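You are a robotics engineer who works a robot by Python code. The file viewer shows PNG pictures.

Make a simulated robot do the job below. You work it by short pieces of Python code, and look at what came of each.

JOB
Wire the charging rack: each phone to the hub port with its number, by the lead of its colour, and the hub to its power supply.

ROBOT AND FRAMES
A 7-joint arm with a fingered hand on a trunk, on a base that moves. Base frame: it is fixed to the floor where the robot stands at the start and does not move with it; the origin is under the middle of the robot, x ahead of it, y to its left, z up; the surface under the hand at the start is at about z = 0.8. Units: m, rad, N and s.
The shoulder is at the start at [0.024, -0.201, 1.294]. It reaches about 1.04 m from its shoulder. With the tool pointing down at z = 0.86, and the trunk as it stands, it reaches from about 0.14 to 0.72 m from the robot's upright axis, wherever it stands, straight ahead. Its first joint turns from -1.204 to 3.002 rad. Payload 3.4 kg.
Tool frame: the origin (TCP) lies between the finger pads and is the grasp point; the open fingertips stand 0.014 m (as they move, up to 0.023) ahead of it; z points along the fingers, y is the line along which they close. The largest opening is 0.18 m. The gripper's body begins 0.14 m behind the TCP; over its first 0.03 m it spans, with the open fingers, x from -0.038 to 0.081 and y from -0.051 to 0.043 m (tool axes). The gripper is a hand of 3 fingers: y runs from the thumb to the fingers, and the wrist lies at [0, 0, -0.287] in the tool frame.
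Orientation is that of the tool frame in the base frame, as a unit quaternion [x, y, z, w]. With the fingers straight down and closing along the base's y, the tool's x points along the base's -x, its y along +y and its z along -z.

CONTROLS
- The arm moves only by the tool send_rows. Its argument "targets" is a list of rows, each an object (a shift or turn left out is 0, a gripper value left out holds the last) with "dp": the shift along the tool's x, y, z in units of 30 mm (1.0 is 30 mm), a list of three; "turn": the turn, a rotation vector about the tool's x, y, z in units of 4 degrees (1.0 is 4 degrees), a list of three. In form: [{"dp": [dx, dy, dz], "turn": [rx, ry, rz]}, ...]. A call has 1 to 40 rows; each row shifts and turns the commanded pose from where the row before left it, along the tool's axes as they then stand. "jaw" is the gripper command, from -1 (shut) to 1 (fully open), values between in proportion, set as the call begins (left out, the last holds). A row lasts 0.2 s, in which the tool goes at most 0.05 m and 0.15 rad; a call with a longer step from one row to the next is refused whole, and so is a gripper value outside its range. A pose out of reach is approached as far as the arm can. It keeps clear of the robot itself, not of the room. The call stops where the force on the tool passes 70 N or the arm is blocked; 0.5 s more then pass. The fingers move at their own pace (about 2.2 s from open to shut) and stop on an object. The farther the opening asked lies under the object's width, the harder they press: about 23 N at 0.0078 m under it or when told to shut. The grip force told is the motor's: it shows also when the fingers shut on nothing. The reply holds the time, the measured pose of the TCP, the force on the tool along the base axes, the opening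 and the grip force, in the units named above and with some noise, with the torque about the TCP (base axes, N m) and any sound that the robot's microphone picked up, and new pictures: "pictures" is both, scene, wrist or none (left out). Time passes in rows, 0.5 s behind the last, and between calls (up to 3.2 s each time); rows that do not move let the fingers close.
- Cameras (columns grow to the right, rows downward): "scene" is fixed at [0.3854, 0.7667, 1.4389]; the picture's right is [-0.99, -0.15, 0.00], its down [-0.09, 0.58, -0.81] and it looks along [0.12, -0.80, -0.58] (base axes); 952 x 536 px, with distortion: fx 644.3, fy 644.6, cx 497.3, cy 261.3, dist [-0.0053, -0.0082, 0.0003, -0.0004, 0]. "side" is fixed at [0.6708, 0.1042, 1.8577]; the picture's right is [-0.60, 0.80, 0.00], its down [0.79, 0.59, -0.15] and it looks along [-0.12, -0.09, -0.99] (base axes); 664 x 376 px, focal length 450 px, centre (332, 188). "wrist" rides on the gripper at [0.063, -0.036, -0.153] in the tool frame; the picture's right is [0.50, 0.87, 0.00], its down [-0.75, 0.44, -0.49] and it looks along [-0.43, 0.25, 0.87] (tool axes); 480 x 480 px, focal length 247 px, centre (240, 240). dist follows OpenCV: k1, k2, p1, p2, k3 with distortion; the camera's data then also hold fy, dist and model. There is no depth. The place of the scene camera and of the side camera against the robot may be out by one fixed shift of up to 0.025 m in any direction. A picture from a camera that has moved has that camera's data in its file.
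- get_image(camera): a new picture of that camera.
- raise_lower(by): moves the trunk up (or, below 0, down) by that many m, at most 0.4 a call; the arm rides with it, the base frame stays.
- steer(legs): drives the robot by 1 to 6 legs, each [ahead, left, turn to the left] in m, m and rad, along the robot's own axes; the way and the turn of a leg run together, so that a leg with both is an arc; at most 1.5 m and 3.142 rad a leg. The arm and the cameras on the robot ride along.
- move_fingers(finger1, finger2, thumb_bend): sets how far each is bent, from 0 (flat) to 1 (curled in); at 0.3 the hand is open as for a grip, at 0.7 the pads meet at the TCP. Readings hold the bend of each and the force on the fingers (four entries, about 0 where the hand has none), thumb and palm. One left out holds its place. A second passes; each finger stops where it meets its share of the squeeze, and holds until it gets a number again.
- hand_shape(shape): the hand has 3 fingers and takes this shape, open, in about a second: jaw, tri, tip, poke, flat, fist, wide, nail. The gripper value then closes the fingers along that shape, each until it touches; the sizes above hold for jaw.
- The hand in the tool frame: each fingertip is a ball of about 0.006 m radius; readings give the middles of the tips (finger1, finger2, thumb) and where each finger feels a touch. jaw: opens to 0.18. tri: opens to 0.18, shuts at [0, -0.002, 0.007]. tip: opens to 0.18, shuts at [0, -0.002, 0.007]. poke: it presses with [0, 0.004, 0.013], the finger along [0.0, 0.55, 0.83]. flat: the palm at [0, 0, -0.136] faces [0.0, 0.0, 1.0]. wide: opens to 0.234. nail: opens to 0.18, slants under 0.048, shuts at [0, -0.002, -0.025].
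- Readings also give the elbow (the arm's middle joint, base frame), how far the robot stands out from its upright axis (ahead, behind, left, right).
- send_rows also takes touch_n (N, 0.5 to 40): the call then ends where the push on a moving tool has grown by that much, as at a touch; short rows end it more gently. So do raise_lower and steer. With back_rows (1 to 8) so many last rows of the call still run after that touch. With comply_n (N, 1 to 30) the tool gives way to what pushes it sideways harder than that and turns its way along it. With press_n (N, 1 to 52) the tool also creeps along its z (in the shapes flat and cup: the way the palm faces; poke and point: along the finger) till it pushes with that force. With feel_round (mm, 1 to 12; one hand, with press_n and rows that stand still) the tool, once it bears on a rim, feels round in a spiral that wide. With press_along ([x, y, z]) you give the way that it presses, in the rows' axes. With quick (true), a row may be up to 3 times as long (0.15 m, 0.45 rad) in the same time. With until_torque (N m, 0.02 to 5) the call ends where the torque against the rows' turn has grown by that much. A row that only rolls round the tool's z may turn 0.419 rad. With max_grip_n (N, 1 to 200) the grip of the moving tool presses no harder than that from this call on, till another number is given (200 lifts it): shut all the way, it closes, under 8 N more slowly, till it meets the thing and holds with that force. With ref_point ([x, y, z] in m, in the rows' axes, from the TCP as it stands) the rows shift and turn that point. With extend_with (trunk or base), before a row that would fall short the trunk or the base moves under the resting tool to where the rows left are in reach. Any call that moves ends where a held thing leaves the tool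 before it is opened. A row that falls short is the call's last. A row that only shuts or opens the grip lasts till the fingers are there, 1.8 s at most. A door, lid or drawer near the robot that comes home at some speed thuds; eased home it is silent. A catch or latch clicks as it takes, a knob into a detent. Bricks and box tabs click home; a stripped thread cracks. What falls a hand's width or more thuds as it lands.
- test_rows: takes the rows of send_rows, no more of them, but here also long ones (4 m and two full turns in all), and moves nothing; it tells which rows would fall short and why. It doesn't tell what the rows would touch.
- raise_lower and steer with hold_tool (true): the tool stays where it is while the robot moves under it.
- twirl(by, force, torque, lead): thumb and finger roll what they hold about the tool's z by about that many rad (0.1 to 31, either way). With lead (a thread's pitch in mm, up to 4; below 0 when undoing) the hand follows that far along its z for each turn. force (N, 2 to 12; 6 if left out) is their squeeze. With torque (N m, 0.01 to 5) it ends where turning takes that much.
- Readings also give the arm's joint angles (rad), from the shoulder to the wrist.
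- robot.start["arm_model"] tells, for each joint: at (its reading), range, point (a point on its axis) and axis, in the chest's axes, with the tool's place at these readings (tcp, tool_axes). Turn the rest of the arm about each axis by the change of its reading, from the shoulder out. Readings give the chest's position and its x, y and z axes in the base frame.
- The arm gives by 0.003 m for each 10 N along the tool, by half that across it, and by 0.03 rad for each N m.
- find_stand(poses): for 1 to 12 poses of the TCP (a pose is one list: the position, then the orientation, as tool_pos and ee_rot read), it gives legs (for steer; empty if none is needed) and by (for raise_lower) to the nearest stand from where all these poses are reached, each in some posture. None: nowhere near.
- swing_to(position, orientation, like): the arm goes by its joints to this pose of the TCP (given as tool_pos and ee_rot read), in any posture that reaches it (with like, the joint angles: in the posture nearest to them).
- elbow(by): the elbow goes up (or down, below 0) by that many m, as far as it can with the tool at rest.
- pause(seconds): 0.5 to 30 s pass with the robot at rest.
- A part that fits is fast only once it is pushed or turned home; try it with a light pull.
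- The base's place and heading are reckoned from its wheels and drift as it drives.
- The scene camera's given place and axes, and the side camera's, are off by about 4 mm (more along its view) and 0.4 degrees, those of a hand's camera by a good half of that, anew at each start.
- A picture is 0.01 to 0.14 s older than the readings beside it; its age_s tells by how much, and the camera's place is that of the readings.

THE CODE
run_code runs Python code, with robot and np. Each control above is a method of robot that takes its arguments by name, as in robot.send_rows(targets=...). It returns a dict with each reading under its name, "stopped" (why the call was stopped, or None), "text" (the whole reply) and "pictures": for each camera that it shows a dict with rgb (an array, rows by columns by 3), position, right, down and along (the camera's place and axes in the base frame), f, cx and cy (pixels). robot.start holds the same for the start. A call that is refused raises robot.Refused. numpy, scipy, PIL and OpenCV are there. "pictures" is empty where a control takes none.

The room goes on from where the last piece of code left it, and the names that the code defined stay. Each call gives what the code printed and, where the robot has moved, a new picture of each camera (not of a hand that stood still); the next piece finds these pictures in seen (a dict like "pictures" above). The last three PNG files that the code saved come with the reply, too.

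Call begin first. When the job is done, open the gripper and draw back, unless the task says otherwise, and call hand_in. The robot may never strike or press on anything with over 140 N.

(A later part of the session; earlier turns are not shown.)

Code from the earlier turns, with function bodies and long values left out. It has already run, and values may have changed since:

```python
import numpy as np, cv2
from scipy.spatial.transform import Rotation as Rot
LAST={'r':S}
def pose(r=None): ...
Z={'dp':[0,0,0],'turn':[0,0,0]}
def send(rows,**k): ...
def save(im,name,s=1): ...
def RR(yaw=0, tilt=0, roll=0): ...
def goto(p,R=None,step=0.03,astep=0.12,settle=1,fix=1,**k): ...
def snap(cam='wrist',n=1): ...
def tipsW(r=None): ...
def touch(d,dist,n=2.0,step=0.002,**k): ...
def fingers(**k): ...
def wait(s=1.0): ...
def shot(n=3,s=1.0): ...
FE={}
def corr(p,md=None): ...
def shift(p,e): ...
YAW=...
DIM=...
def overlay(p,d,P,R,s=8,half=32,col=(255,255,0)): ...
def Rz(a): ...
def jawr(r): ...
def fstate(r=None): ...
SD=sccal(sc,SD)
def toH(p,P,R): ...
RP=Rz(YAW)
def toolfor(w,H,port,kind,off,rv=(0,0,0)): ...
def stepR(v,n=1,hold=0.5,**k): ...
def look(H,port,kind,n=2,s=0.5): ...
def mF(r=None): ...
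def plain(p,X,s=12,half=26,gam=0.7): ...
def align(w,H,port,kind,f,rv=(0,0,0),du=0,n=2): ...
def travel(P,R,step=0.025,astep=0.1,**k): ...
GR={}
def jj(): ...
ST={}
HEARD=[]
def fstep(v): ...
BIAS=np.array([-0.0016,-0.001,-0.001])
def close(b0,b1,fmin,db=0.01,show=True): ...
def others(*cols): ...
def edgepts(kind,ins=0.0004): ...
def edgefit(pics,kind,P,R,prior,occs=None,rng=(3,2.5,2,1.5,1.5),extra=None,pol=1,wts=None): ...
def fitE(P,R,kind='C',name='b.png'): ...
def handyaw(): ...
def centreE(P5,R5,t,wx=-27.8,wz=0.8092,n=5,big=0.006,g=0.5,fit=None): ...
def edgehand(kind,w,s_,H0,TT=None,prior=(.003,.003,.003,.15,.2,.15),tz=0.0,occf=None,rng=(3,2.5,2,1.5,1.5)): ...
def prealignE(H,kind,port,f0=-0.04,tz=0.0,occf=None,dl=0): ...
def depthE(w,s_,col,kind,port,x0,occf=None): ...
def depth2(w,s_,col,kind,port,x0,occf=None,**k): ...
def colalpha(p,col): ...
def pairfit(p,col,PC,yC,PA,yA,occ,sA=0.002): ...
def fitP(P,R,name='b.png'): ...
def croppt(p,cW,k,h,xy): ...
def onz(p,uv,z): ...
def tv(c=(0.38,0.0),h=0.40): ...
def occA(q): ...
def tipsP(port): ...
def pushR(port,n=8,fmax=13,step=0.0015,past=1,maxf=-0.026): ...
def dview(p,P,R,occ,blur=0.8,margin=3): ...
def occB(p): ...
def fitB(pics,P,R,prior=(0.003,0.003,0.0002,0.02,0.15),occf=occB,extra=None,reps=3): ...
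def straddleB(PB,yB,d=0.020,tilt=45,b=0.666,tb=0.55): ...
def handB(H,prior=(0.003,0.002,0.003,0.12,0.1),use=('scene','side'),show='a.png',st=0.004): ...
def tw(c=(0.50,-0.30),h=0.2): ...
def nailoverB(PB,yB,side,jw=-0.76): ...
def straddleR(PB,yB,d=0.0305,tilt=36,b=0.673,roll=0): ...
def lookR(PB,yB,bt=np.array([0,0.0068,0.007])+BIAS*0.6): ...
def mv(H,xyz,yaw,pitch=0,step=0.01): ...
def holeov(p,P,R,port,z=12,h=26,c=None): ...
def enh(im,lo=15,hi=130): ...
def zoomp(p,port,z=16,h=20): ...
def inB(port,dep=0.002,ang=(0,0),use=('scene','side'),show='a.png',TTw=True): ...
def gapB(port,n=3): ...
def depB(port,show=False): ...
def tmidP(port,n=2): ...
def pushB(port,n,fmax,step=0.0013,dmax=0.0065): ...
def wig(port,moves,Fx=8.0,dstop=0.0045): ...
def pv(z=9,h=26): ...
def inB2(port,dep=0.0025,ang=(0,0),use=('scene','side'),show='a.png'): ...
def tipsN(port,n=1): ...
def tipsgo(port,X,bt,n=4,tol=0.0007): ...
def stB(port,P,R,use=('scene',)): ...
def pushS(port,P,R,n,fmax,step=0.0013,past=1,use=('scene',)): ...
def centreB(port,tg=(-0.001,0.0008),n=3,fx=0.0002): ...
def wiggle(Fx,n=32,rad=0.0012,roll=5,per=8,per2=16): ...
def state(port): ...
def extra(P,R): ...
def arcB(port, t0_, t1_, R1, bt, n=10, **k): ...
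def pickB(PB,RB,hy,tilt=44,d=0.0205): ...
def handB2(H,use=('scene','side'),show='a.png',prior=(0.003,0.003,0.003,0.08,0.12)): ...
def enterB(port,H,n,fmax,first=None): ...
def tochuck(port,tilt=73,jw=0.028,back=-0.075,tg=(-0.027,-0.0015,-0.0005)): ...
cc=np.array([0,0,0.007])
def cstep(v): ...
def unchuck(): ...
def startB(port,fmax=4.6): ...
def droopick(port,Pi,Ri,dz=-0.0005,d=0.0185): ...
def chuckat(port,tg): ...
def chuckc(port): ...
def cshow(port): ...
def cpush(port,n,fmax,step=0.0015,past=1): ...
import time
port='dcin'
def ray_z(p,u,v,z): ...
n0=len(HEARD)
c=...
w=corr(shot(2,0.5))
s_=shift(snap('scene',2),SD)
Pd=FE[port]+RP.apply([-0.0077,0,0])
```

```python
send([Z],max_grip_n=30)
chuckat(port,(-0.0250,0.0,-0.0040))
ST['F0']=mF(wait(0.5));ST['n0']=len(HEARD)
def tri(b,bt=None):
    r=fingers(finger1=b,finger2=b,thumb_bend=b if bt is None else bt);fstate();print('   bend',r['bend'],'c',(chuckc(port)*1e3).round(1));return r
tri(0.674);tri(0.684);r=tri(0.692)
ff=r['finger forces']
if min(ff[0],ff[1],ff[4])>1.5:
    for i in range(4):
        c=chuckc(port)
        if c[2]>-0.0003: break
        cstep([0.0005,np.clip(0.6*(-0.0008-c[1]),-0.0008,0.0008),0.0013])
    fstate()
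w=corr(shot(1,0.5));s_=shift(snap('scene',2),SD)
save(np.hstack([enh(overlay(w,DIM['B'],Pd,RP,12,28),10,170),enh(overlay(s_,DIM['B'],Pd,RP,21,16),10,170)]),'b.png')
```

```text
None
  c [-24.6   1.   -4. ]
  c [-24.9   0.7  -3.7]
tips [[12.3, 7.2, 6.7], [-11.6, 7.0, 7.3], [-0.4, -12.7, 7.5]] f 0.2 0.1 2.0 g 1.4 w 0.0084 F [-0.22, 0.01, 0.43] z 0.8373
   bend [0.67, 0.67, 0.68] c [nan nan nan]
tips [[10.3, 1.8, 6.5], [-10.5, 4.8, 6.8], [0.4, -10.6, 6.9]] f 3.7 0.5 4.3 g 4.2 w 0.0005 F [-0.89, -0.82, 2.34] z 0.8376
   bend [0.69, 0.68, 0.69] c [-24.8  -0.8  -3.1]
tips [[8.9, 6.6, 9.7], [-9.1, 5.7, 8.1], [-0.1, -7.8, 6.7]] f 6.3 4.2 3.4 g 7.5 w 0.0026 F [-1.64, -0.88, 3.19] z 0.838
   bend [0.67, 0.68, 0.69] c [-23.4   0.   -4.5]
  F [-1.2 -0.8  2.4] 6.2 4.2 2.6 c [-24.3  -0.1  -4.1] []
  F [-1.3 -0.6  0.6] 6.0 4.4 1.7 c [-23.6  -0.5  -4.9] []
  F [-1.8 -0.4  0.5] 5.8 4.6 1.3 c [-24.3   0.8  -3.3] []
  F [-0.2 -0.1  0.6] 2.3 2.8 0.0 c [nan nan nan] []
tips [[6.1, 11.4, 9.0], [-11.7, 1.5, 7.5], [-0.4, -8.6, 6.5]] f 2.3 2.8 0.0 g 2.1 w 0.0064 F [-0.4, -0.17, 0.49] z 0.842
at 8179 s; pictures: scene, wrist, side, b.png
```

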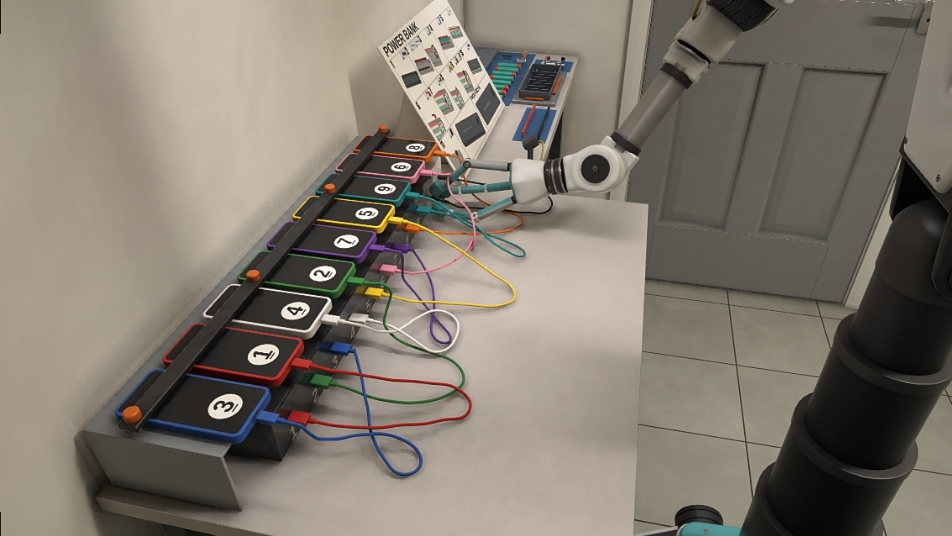

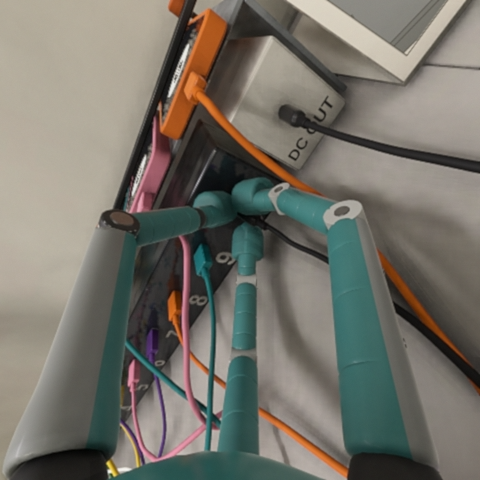

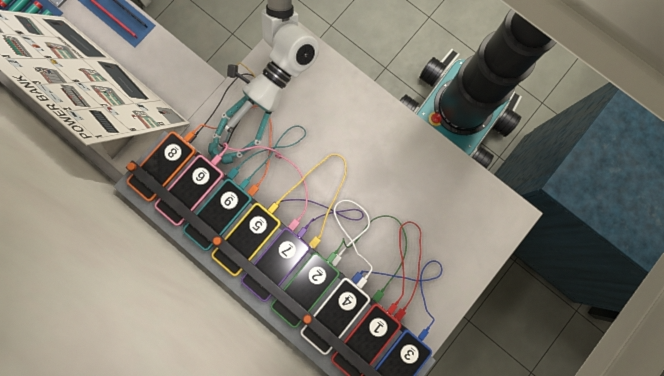

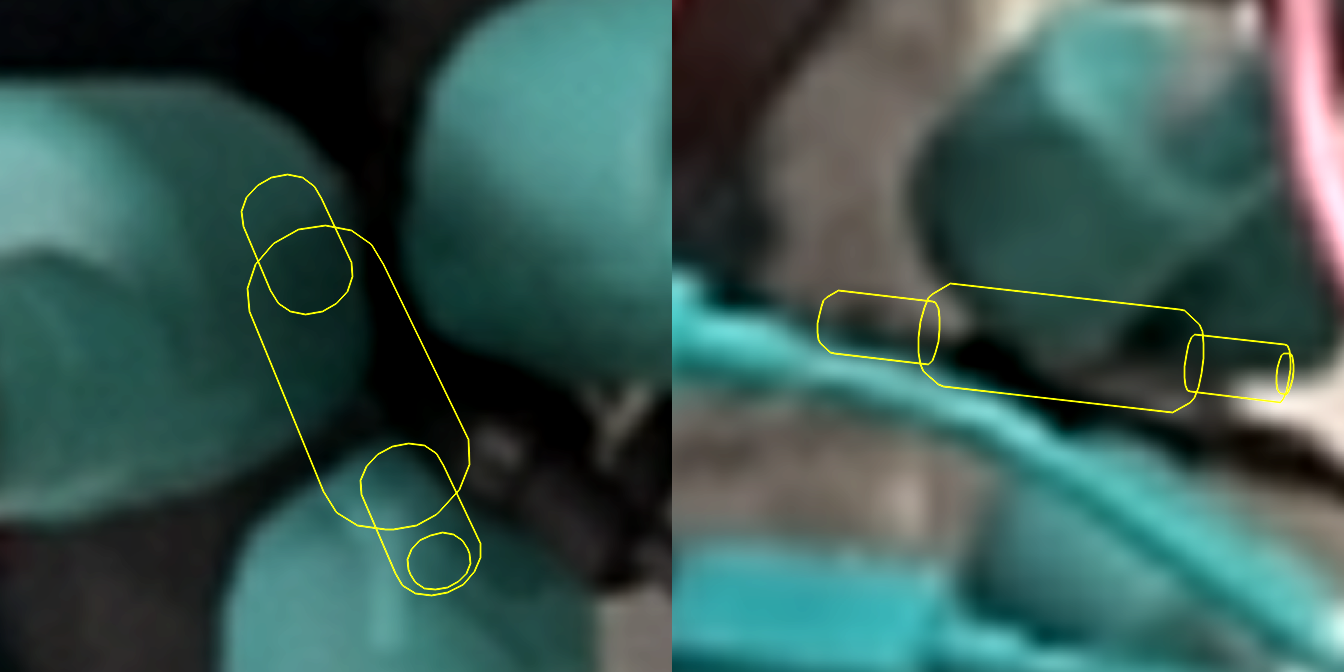

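```python
fingers(finger1=0.664,finger2=0.664,thumb_bend=0.64);fstate()
Rh=RR(np.degrees(YAW),73,-90)
def cat(tg,step=0.004):
    r=goto(FE[port]+RP.apply(tg)-Rh.apply(cc),Rh,fix=0,step=step,touch_n=4);P,R=pose();print('at',(RP.inv().apply(P+R.apply(cc)-FE[port])*1e3).round(1),r['stopped'],r['force'])
s0=shift(snap('scene',1),SD)
cat((-0.028,0.0015,-0.013))
fingers(finger1=0.691,finger2=0.691,thumb_bend=0.63);fstate()
cat((-0.027,0.001,-0.006),0.002);fstate()
cat((-0.026,0.0,-0.0015),0.002);wait(0.5);fstate()
w=corr(shot(1,0.5));s_=shift(snap('scene',2),SD)
save(np.hstack([enh(overlay(s0,DIM['B'],Pd,RP,21,16),10,170),enh(overlay(w,DIM['B'],Pd,RP,12,28),10,170),enh(overlay(s_,DIM['B'],Pd,RP,21,16),10,170)]),'b.png')
```

```text
tips [[12.8, 8.4, 7.2], [-12.8, 6.8, 7.4], [0.2, -19.9, 6.4]] f 0.1 0.0 0.1 g 0.0 w 0.0155 F [-0.05, 0.0, -0.17] z 0.842
at [-28.4   1.1 -13.3] None [0.8, -0.2, 0.9]
tips [[6.5, 4.8, 6.3], [-7.5, 3.3, 6.8], [-0.3, -22.3, 6.9]] f 0.0 0.0 0.0 g 0.1 w 0.0123 F [-0.07, -0.1, 0.42] z 0.8278
at [-27.5   2.5  -5.9] None [0.2, -1.3, 0.3]
tips [[6.5, 4.8, 6.3], [-7.5, 3.3, 6.8], [-0.3, -22.3, 6.9]] f 0.0 0.0 0.0 g 0.0 w 0.0123 F [0.2, -1.3, 0.3] z 0.8351
at [-24.9  -1.4  -1.7] None [-0.2, -1.2, 0.1]
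tips [[6.5, 4.8, 6.3], [-7.5, 3.3, 6.8], [-0.3, -22.3, 6.9]] f 0.0 0.0 0.0 g 0.1 w 0.0123 F [-0.59, 0.13, -0.29] z 0.8394
at 8186 s; pictures: scene, wrist, side
```

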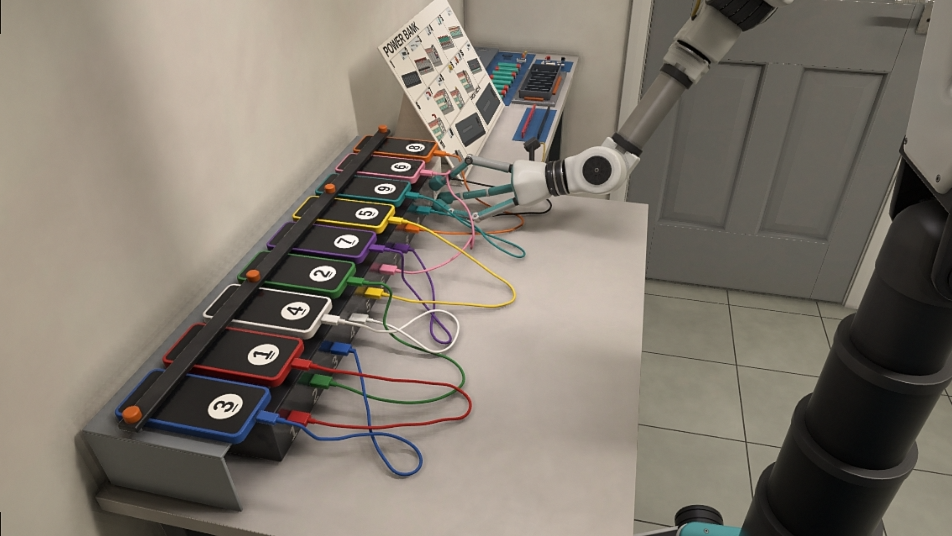

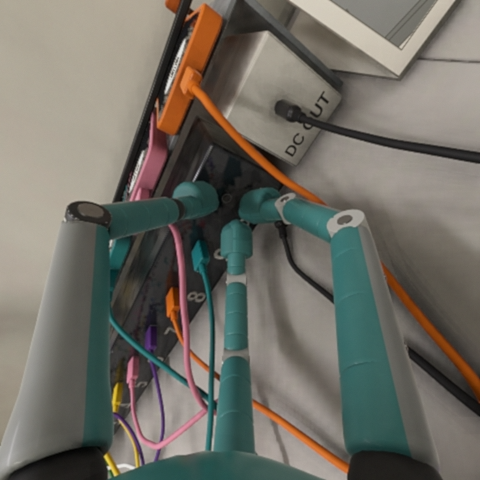

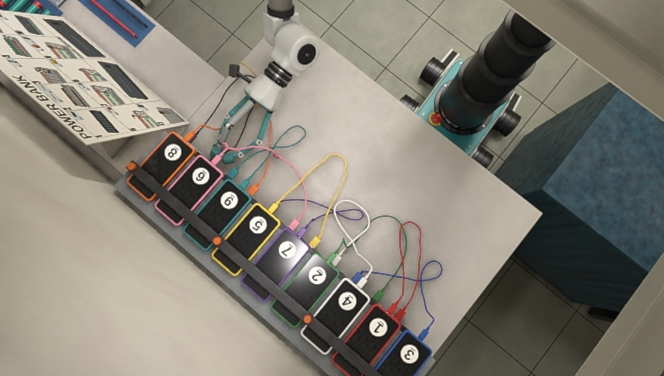

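```python
fingers(finger1=0.668,finger2=0.668,thumb_bend=0.64)
cat((-0.085,-0.002,0.004),0.015)
Rh=RR(np.degrees(YAW),44,-90)
r=travel(FE[port]+RP.apply([-0.085,-0.002,0.015]),Rh,step=0.012,astep=0.12,touch_n=4)
send([Z],max_grip_n=24)
for i in range(3):
    r=fingers(finger1=0.668,finger2=0.668,thumb_bend=0.0)
    if r['bend'][2]<0.02: break
jj()
w=corr(shot(2,0.5));s_=shift(snap('scene',1),SD);c=np.array([0.645,-0.24,0.8043])
save(np.hstack([enh(plain(w,c,8,40),10,190),plain(s_,c,10,32)]),'a.png')
def px(p,X):
    d=np.array(X)-np.array(p['position']);z=d@np.array(p['along']);return p['cx']+p['f']*(d@np.array(p['right']))/z,p['cy']+p['f']*(d@np.array(p['down']))/z
print(px(w,c))
```

```text
at [-87.5  -1.4   3.6] None [0.4, -0.2, 0.3]
q [0.83, 1.26, -1.73, 1.84, -0.17, -0.63, -1.34] elbow [0.15, -0.4, 1.27]
(np.float64(229.66686502523996), np.float64(186.79879518850422))
at 8195 s; pictures: scene, wrist, side, a.png
```

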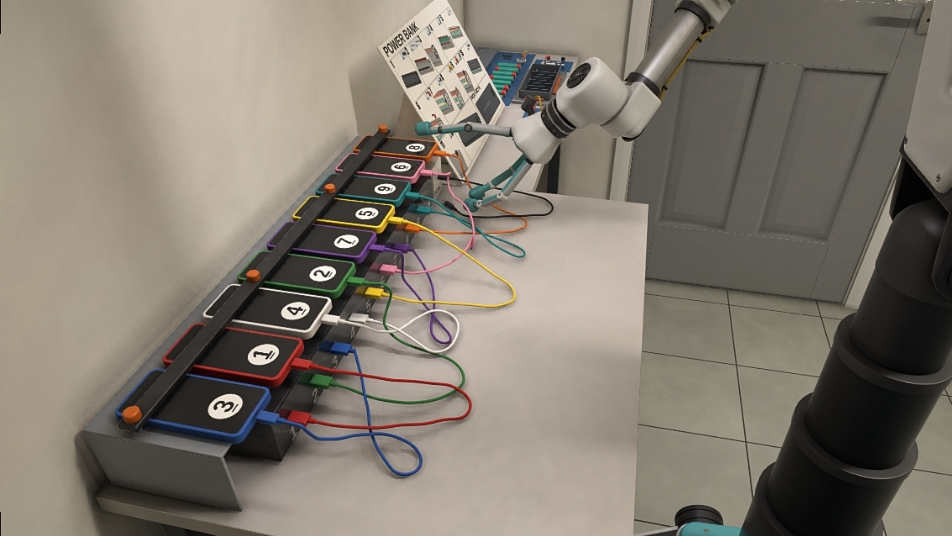

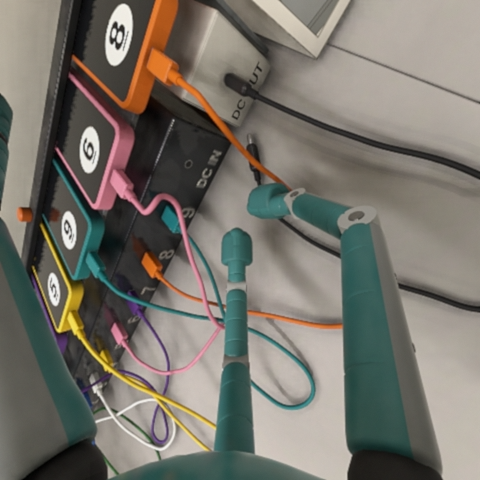

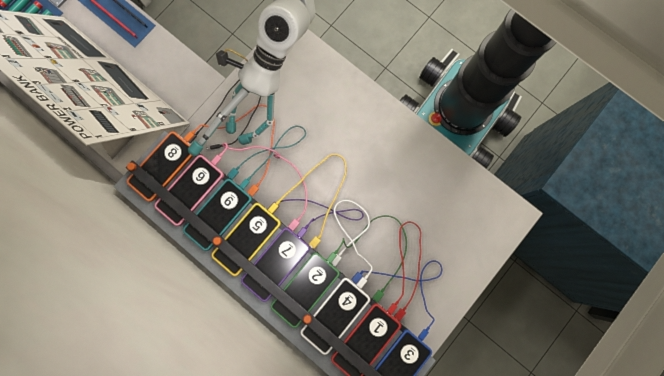

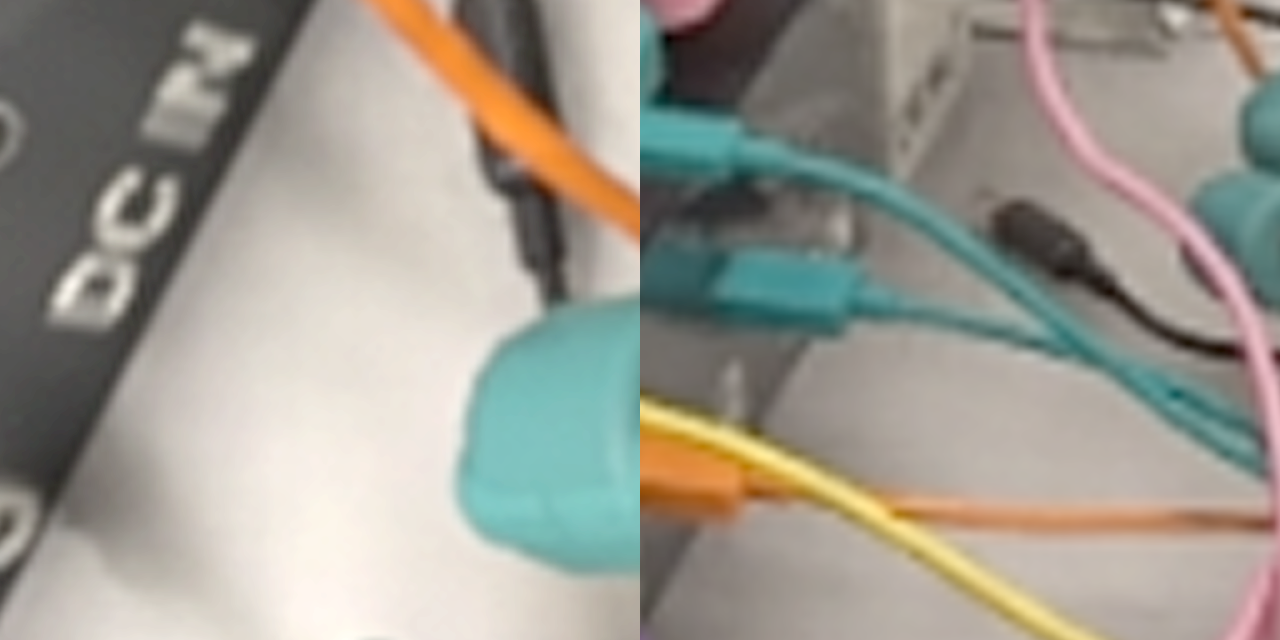

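```python
a=ray_z(w,251.3,143.5,0.8043);b_=ray_z(w,259,181,0.8043);y0=np.arctan2(*(a-b_)[[1,0]]);print(a,np.degrees(y0))
try:
    PB,RB=fitB([w],a,Rz(y0),prior=(0.001,0.001,0.0002,0.02,0.05))
except Exception as e: PB,RB=a,Rz(y0)
save(overlay(w,DIM['B'],PB,RB,10,32),'a.png')
fingers(finger1=0.662,finger2=0.662)
yB=RB.as_euler('ZYX',degrees=True)[0]
w=pickB(PB,RB,max(-26,yB),d=0.018);jj();fstate()
```

```text
[ 0.645  -0.2832  0.8043] -41.18429469878261
B [ 0.6443 -0.2828  0.8043] yaw,pitch [-42.7   0. ] +- [0.28 0.27 0.27] [1.4 1.1] rms 5.1
mid [-18.5  -0.2   5.9]
0.678 [[11.1, 5.9, 6.8], [-11.8, 6.9, 7.5]] [0.0, 0.1] [0.67, 0.67] [0.8088 0.8076]
True [0.8073 0.8066] [0.2, 0.7]
0.686 [[7.0, 4.8, 6.8], [-11.9, 8.4, 5.6]] [3.3, 4.2] [0.69, 0.67] [0.8097 0.8081]
q [0.81, 1.05, -1.68, 1.67, 0.02, -0.93, -1.2] elbow [0.2, -0.36, 1.23]
tips [[7.0, 4.8, 6.8], [-11.9, 8.4, 5.6], [0.5, -137.6, -15.2]] f 3.3 4.2 0.0 g 4.1 w 0.1298 F [-0.15, -0.27, 0.69] z 0.8179
at 8207 s; pictures: scene, wrist, side, a.png, b.png
```

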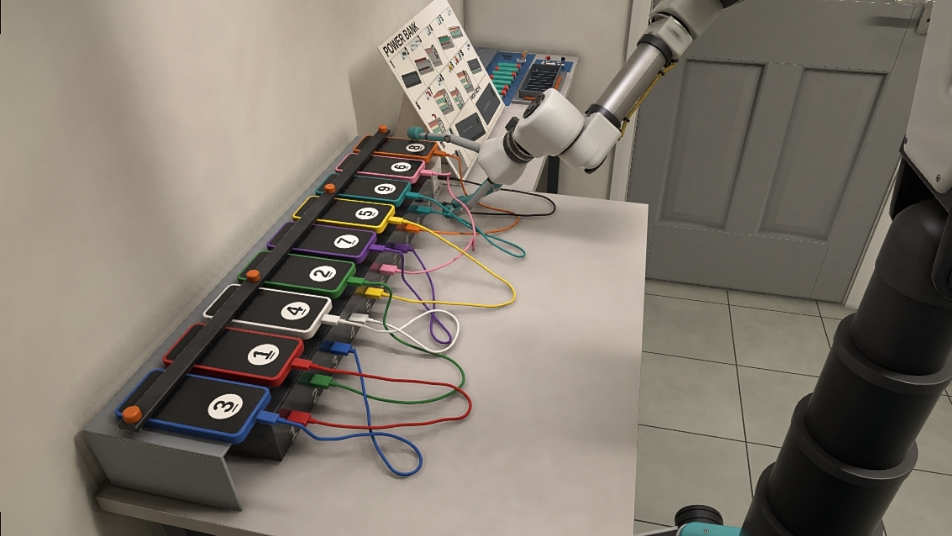

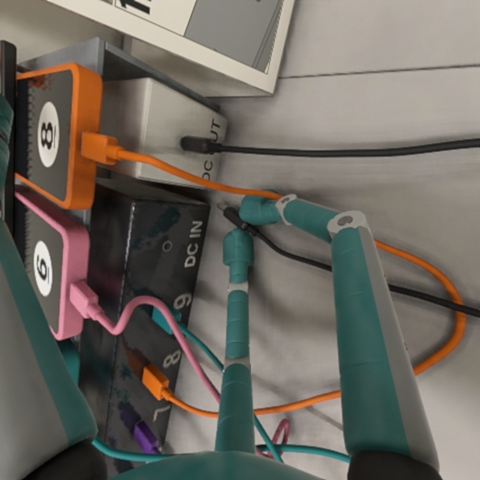

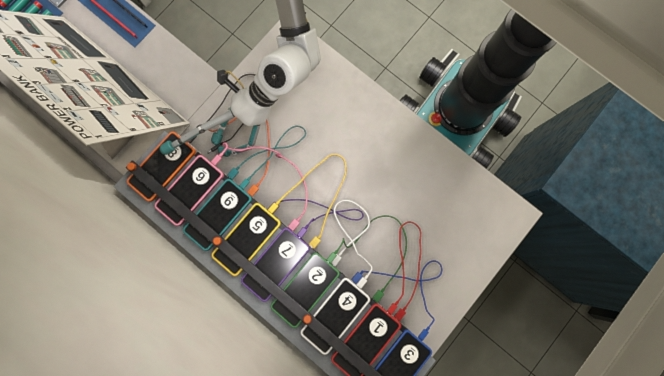

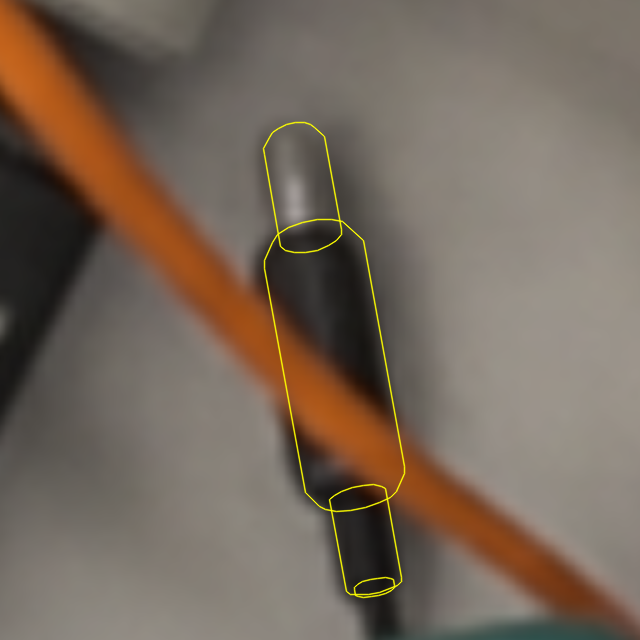

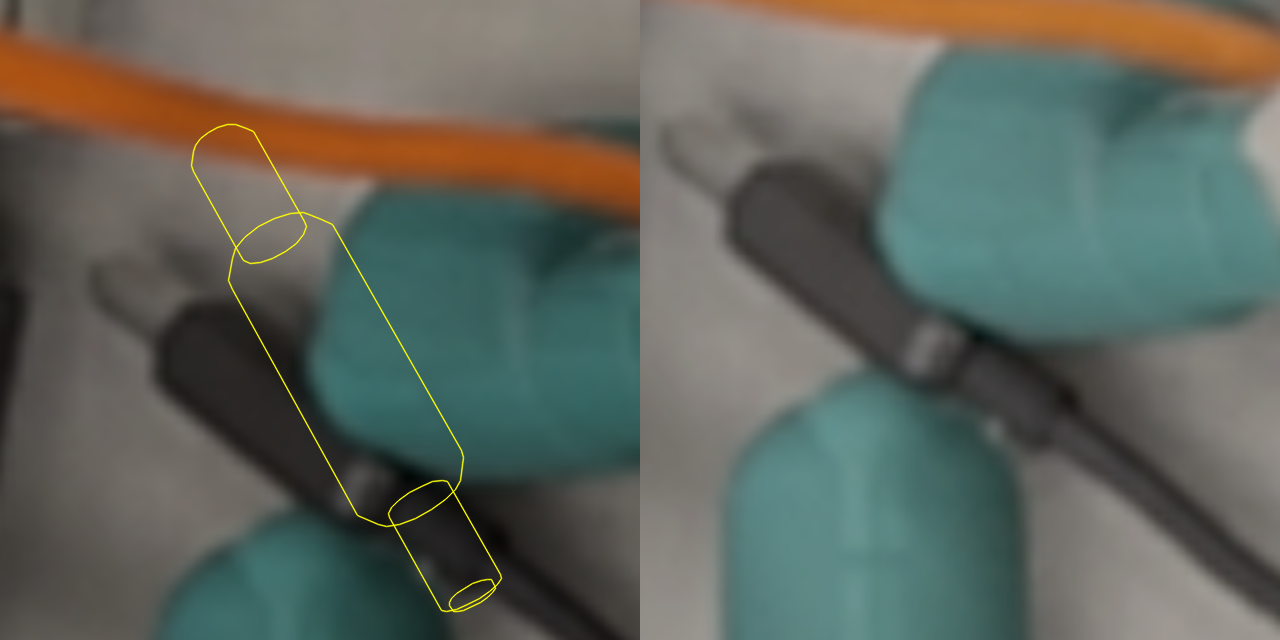

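```python
stepR([0,0,0.004],hold=0);fstate()
if min(LAST['r']['finger forces'][:2])<3.2: close(GR['b']+0.005,GR['b']+0.005,1)
Rg=Rz(np.radians(-22))
w=corr(shot(1,0.5));c=tipsW()[:2].mean(0);H=toH(w,c+Rg.apply([0.0195,0.001,-0.003]),Rg)
mv(H,[0.635,-0.262,0.828],-14,step=0.006)
mv(H,[0.635,-0.243,0.842],-3,step=0.006);fstate()
w=corr(shot(1,0.5));c=tipsW()[:2].mean(0);Rg=Rz(np.radians(-3));H=toH(w,c+Rg.apply([0.0195,0.001,-0.002]),Rg)
H,w=handB2(H,show='b.png')
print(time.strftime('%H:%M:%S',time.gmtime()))
```

```text
tips [[7.0, 4.8, 6.8], [-11.6, 10.1, 5.9], [0.5, -137.6, -15.2]] f 3.0 3.1 0.1 g 3.0 w 0.1298 F [0.7, 0.0, -0.2] z 0.8202
0.691 [[2.4, -0.4, 6.1], [-10.9, 13.3, 6.0]] [0.4, 0.6] [0.71, 0.66] [0.8162 0.8067]
STOPPED: stopped in row 2: the held thing left the tool; the commanded pose is now the measured one
Traceback (most recent call last):
  File "code841", line 5, in <module>
    mv(H,[0.635,-0.262,0.828],-14,step=0.006)
    ~~^^^^^^^^^^^^^^^^^^^^^^^^^^^^^^^^^^^^^^^
  File "code754", line 6, in mv
    r=travel(np.array(xyz)+dR.apply(Pt-P),dR*Rt,step=step,astep=0.05);held();print('at',xyz,'F',r['force'],'ff',r['finger forces'][:2])
  File "code81", line 7, in travel
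    return must(goto(np.array(P,float),R,fix=0,step=step,astep=astep,**k))
  File "code37", line 4, in must
    if r['stopped']: raise Bad(r['stopped'])
                     ^^^^^^^^^^^^^^^^^^^^^^^
Bad: stopped in row 2: the held thing left the tool; the commanded pose is now the measured one
at 8211 s; pictures: scene, wrist, side
```

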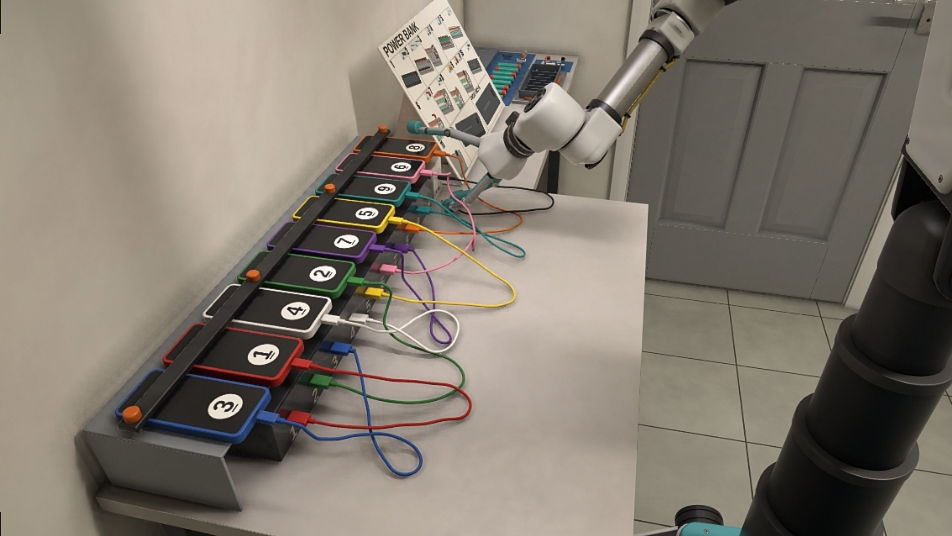

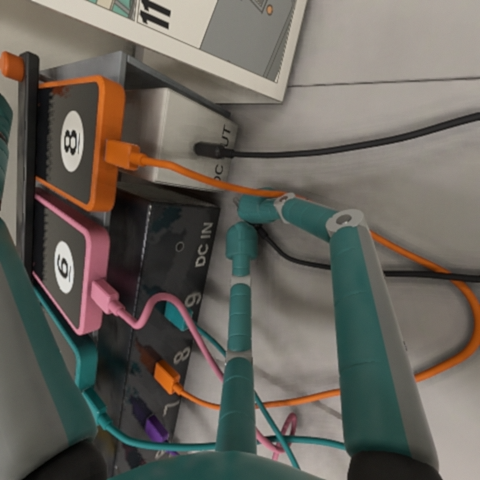

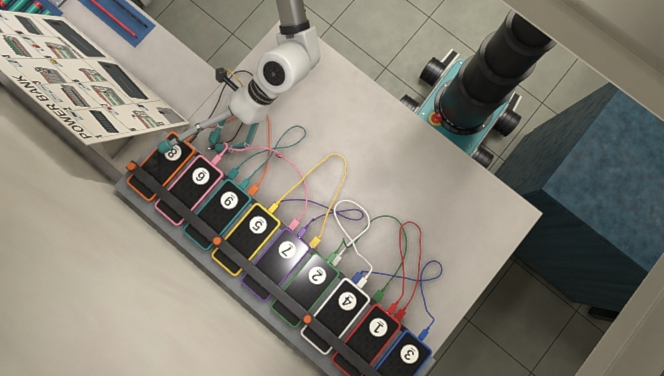

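```python
fingers(finger1=0.662,finger2=0.662)
Rh=RR(-22,44,-90)
P,R=pose();r=travel(P+[-0.028,0.012,0.012],Rh,step=0.012,astep=0.1,touch_n=4)
w=corr(shot(1,0.5));c=np.array([0.64,-0.275,0.8043]);print(px(w,c))
u,v=px(w,c);u=int(u);v=int(v);im=w['rgb'][v-40:v+40,u-40:u+40];import cv2
save(cv2.resize(im,None,fx=8,fy=8,interpolation=cv2.INTER_CUBIC),'a.png');print(u-40,v-40)
```

```text
(np.float64(227.36722765978982), np.float64(191.91152748482227))
187 151
at 8214 s; pictures: scene, wrist, side, a.png
```

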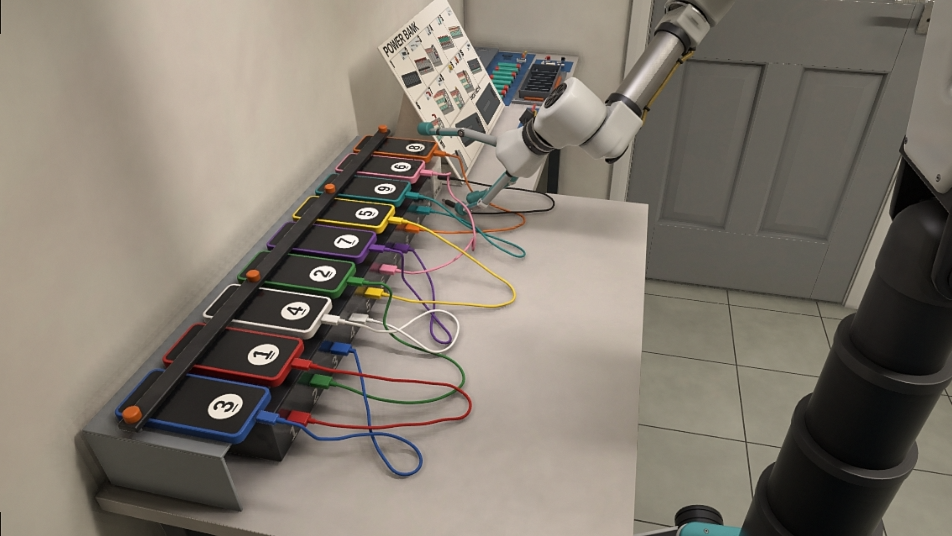

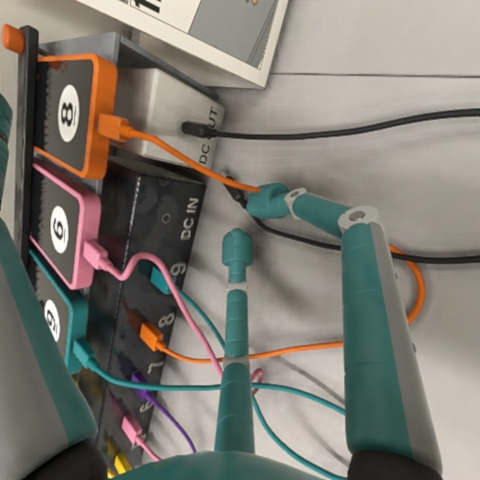

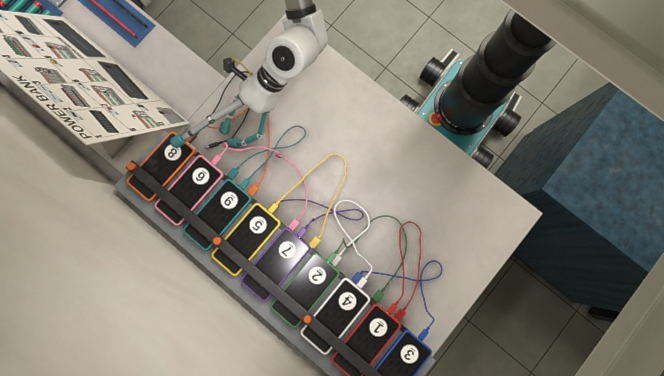

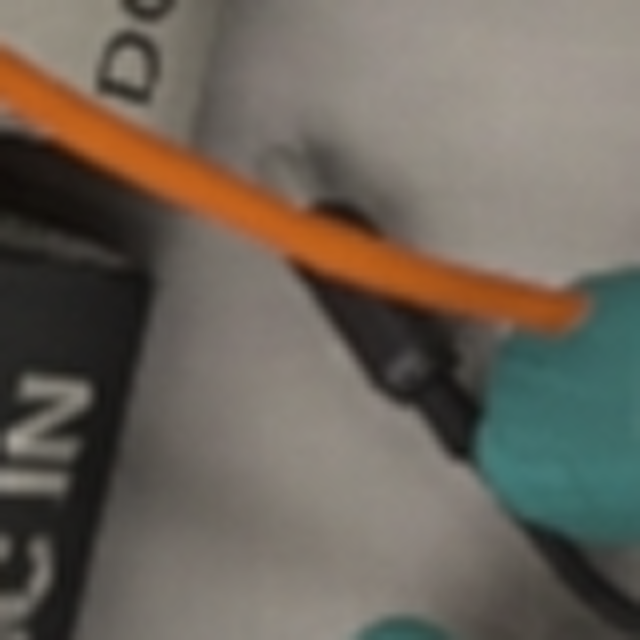

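```python
a=ray_z(w,226.5,179.5,0.8043);b_=ray_z(w,245.3,206.1,0.8043);y0=np.arctan2(*(a-b_)[[1,0]]);print(a,np.degrees(y0))
PB,RB=a,Rz(y0);yB=np.degrees(y0);hy=max(-36,yB)
Rh=RR(hy,44,-90);G=PB+RB.apply([-0.016,0,0]);G[2]=0.807;bt=np.array([0,0.0068,0.007])+BIAS*0.6
travel(G+RB.apply([-0.006,0,0.016])-Rh.apply(bt),Rh,step=0.01,astep=0.08,touch_n=3)
goto(G+[0,0,0.007]-Rh.apply(bt),Rh,fix=0,step=0.005,touch_n=2)
ST['F0']=mF(wait(0.5))
touch([0,0,-1],0.016,n=1.2,step=0.0015)
P,Rm=pose();e=Rz(-y0).apply(P+Rm.apply(bt)-PB);print('mid',(e*1e3).round(1))
if abs(e[1])>0.0008: stepR(RP.inv().apply(RB.apply([0,-e[1]*0.8,0.0005])),hold=0)
close(0.678,0.678,1)
r=touch([0,0,-1],0.005,n=2.0,step=0.001);fstate()
close(0.685,0.685,1);close(0.691,0.691,1);fstate()
w=corr(shot(1,0.5));save(plain(w,G,10,32),'a.png')
stepR([0,0,0.003],hold=0);fstate()
stepR([0,0,0.006],n=2,hold=0);fstate()
```

```text
[ 0.6438 -0.2847  0.8043] -33.14934150290745
mid [-16.5   0.3   5.9]
0.678 [[11.9, 6.8, 6.8], [-11.5, 5.9, 7.8]] [0.1, 0.0] [0.67, 0.67] [0.808  0.8077]
tips [[10.0, 7.2, 8.1], [-10.5, 6.8, 6.6], [0.5, -137.6, -15.2]] f 1.8 2.1 0.0 g 2.0 w 0.1324 F [1.3, -1.0, 4.4] z 0.817
0.685 [[9.3, 5.7, 7.6], [-9.8, 6.2, 7.1]] [3.2, 3.6] [0.68, 0.68] [0.808  0.8079]
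0.691 [[8.6, 3.7, 7.2], [-8.7, 4.4, 7.5]] [6.1, 6.2] [0.68, 0.68] [0.8096 0.8088]
tips [[8.6, 3.7, 7.2], [-8.7, 4.4, 7.5], [0.5, -137.6, -15.2]] f 6.1 6.2 0.0 g 6.5 w 0.1288 F [0.25, -0.14, 0.31] z 0.8173
tips [[8.6, 3.7, 7.2], [-8.7, 4.4, 7.5], [0.5, -137.6, -15.2]] f 6.1 6.2 0.0 g 5.8 w 0.1289 F [-0.4, 1.0, 0.7] z 0.8191
tips [[8.6, 3.7, 7.2], [-8.7, 4.4, 7.5], [0.5, -137.6, -15.2]] f 6.2 6.1 0.1 g 6.2 w 0.1289 F [0.7, -0.6, -0.8] z 0.8255
at 8225 s; pictures: scene, wrist, side, a.png
```

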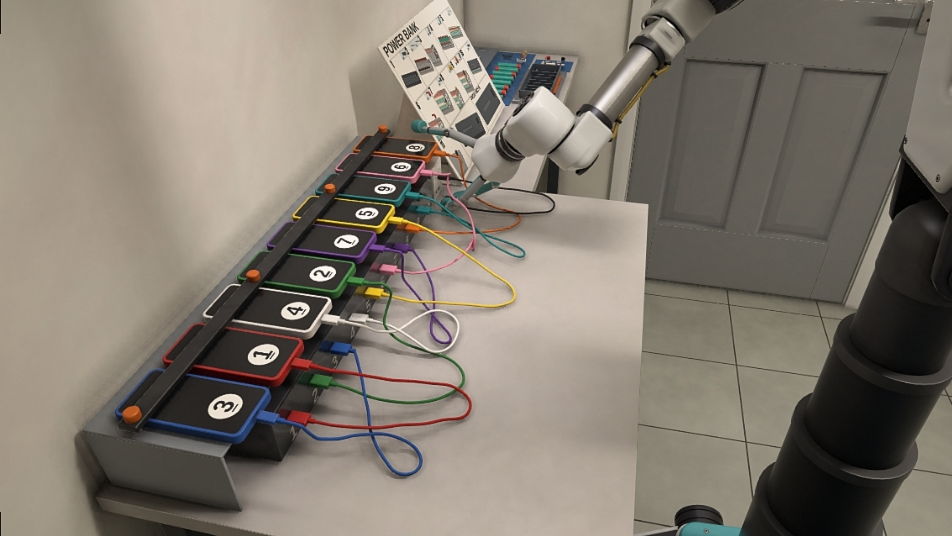

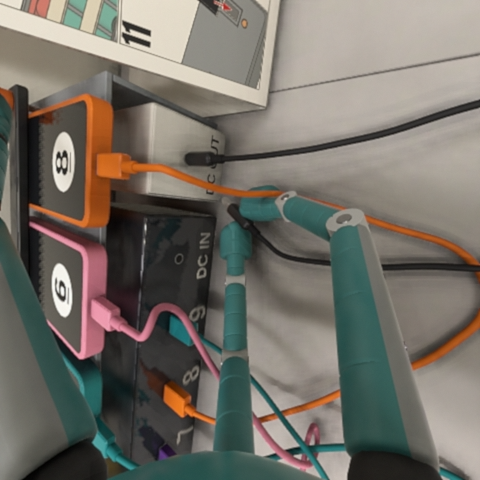

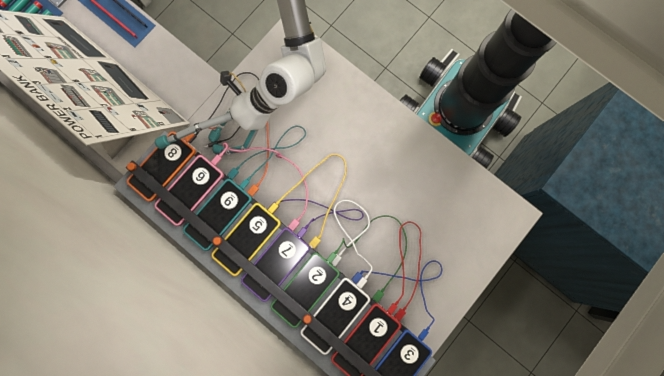

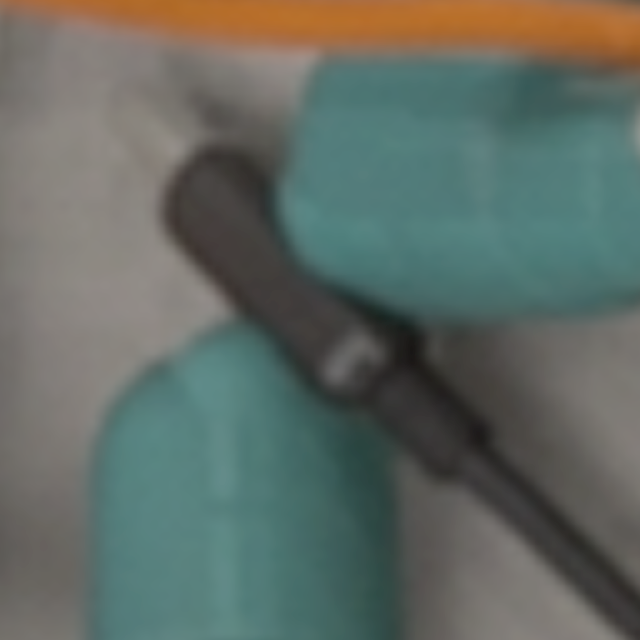

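```python
Rg=Rz(np.radians(-33))*Rot.from_rotvec([0,0.1,0])
w=corr(shot(1,0.5));c=tipsW()[:2].mean(0);H=toH(w,c+Rg.apply([0.0145,0.001,-0.003]),Rg)
mv(H,[0.635,-0.262,0.828],-18,pitch=5.7,step=0.008)
mv(H,[0.628,-0.241,0.843],-3,pitch=5.7,step=0.008);fstate()
H,w=handB2(H,show='b.png',prior=(0.003,0.003,0.003,0.15,0.12))
```

```text
at [0.635, -0.262, 0.828] F [0.2, 0.6, -0.1] ff [6.0, 6.2]
at [0.628, -0.241, 0.843] F [-0.2, 0.2, -0.3] ff [6.1, 6.3]
tips [[8.6, 3.7, 7.2], [-8.7, 4.4, 7.5], [0.5, -137.6, -15.2]] f 6.1 6.3 0.0 g 6.2 w 0.129 F [-0.2, 0.2, -0.3] z 0.8547
B [ 0.6293 -0.2414  0.8423] yaw,pitch [-3.5  2.9] +- [0.38 0.26 0.54] [2.4 1.1] rms 6.9
touch [[-16.0, -6.0, 3.3], [-16.3, 3.6, 3.9]] ff [6.2, 6.2]
at 8231 s; pictures: scene, wrist, side, b.png
```

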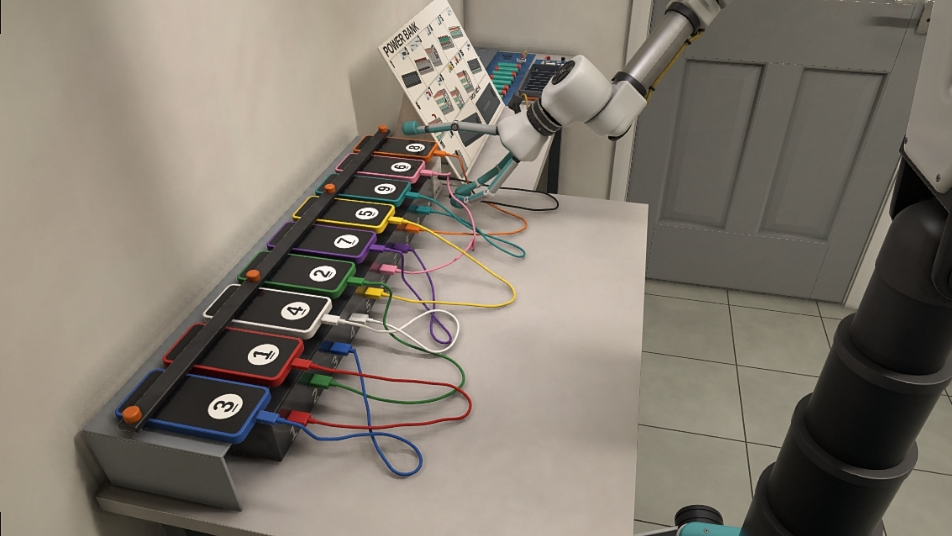

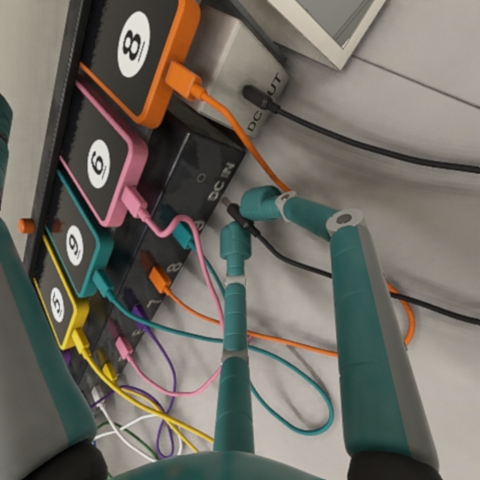

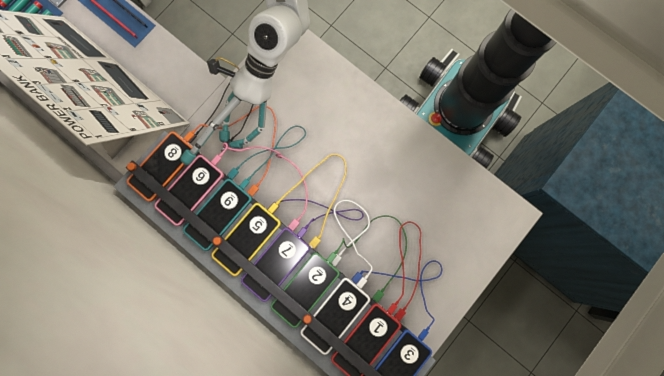

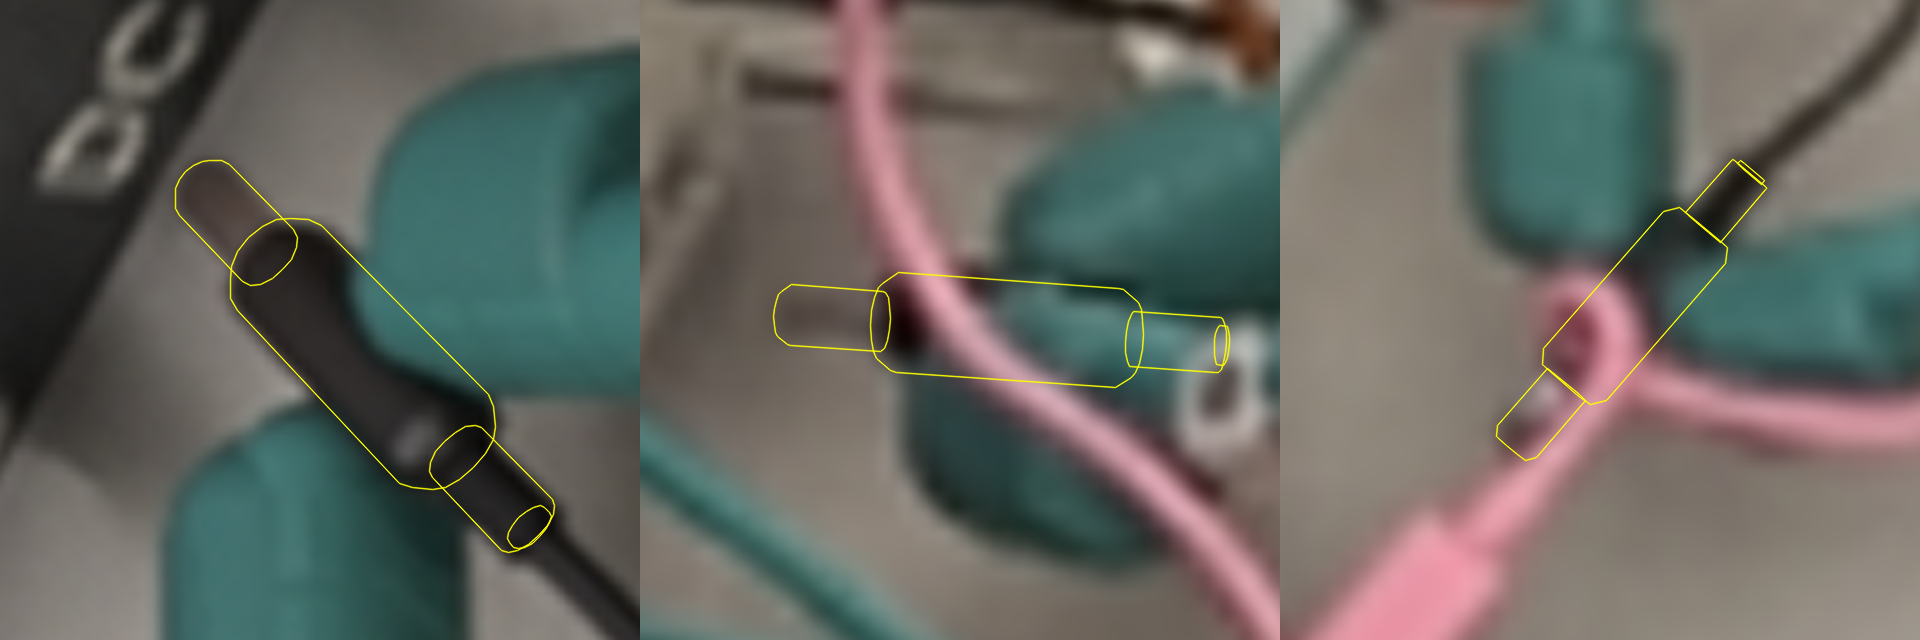

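```python
r=travel(*toolfor(w,H,port,'B',[-0.007,0,0]),step=0.008,astep=0.05,touch_n=3)
w=align(w,H,port,'B',-0.0025,n=2)
ST['F0']=mF(wait(0.6));ST['n0']=len(HEARD)
ims=[];w,o=look(H,port,'B',n=1);F=np.zeros(3)
for i in range(8):
    up=0.0002+0.00018*max(0,-F[0])
    F=fstep(np.array([0.0014,-0.5*o[1] if abs(o[1])>0.0004 else 0,0.5*(up-o[2]) if abs(up-o[2])>0.0004 else 0]))
    w,o=look(H,port,'B',n=1);print('   ',(o*1e3).round(2))
    if F[0]<-0.8: ims.append(enh(plain(w,FE[port]+RP.apply([-0.006,0,0]),16,18),10,150))
    if F[0]<-4.2 or min(LAST['r']['finger forces'][:2])<3: break
save(np.hstack(ims[-3:]),'a.png');save(enh(overlay(w,DIM['B'],Pd,RP,16,22),10,150),'b.png');fstate()
```

```text
aligned [-2.15  0.2  -0.31]
  F [-0.3 -0.2  0.2] [6.3, 6.2]
    [-0.58  1.52  0.76]
  F [-1.2 -0.  -0.4] [6.0, 6.3]
    [ 1.31 -0.15  0.4 ]
  F [-2.4 -0.1  0.1] [6.2, 6.3]
    [2.37 0.11 0.93]
  F [-3.3  0.  -0.1] [6.4, 6.4]
    [3.61 0.51 1.51]
  F [-0.6 -0.1 -0.5] [4.5, 4.4]
    [ 6.82 -0.15  0.86]
  F [-0.1 -0.1 -0.6] [2.6, 2.6]
    [8.2  0.1  0.19]
tips [[9.0, 5.8, 8.1], [-8.5, 5.9, 7.6], [0.5, -137.6, -15.2]] f 2.6 2.7 0.0 g 2.6 w 0.1311 F [-0.09, -0.05, 0.38] z 0.8502
at 8246 s; pictures: scene, wrist, side, a.png, b.png
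```

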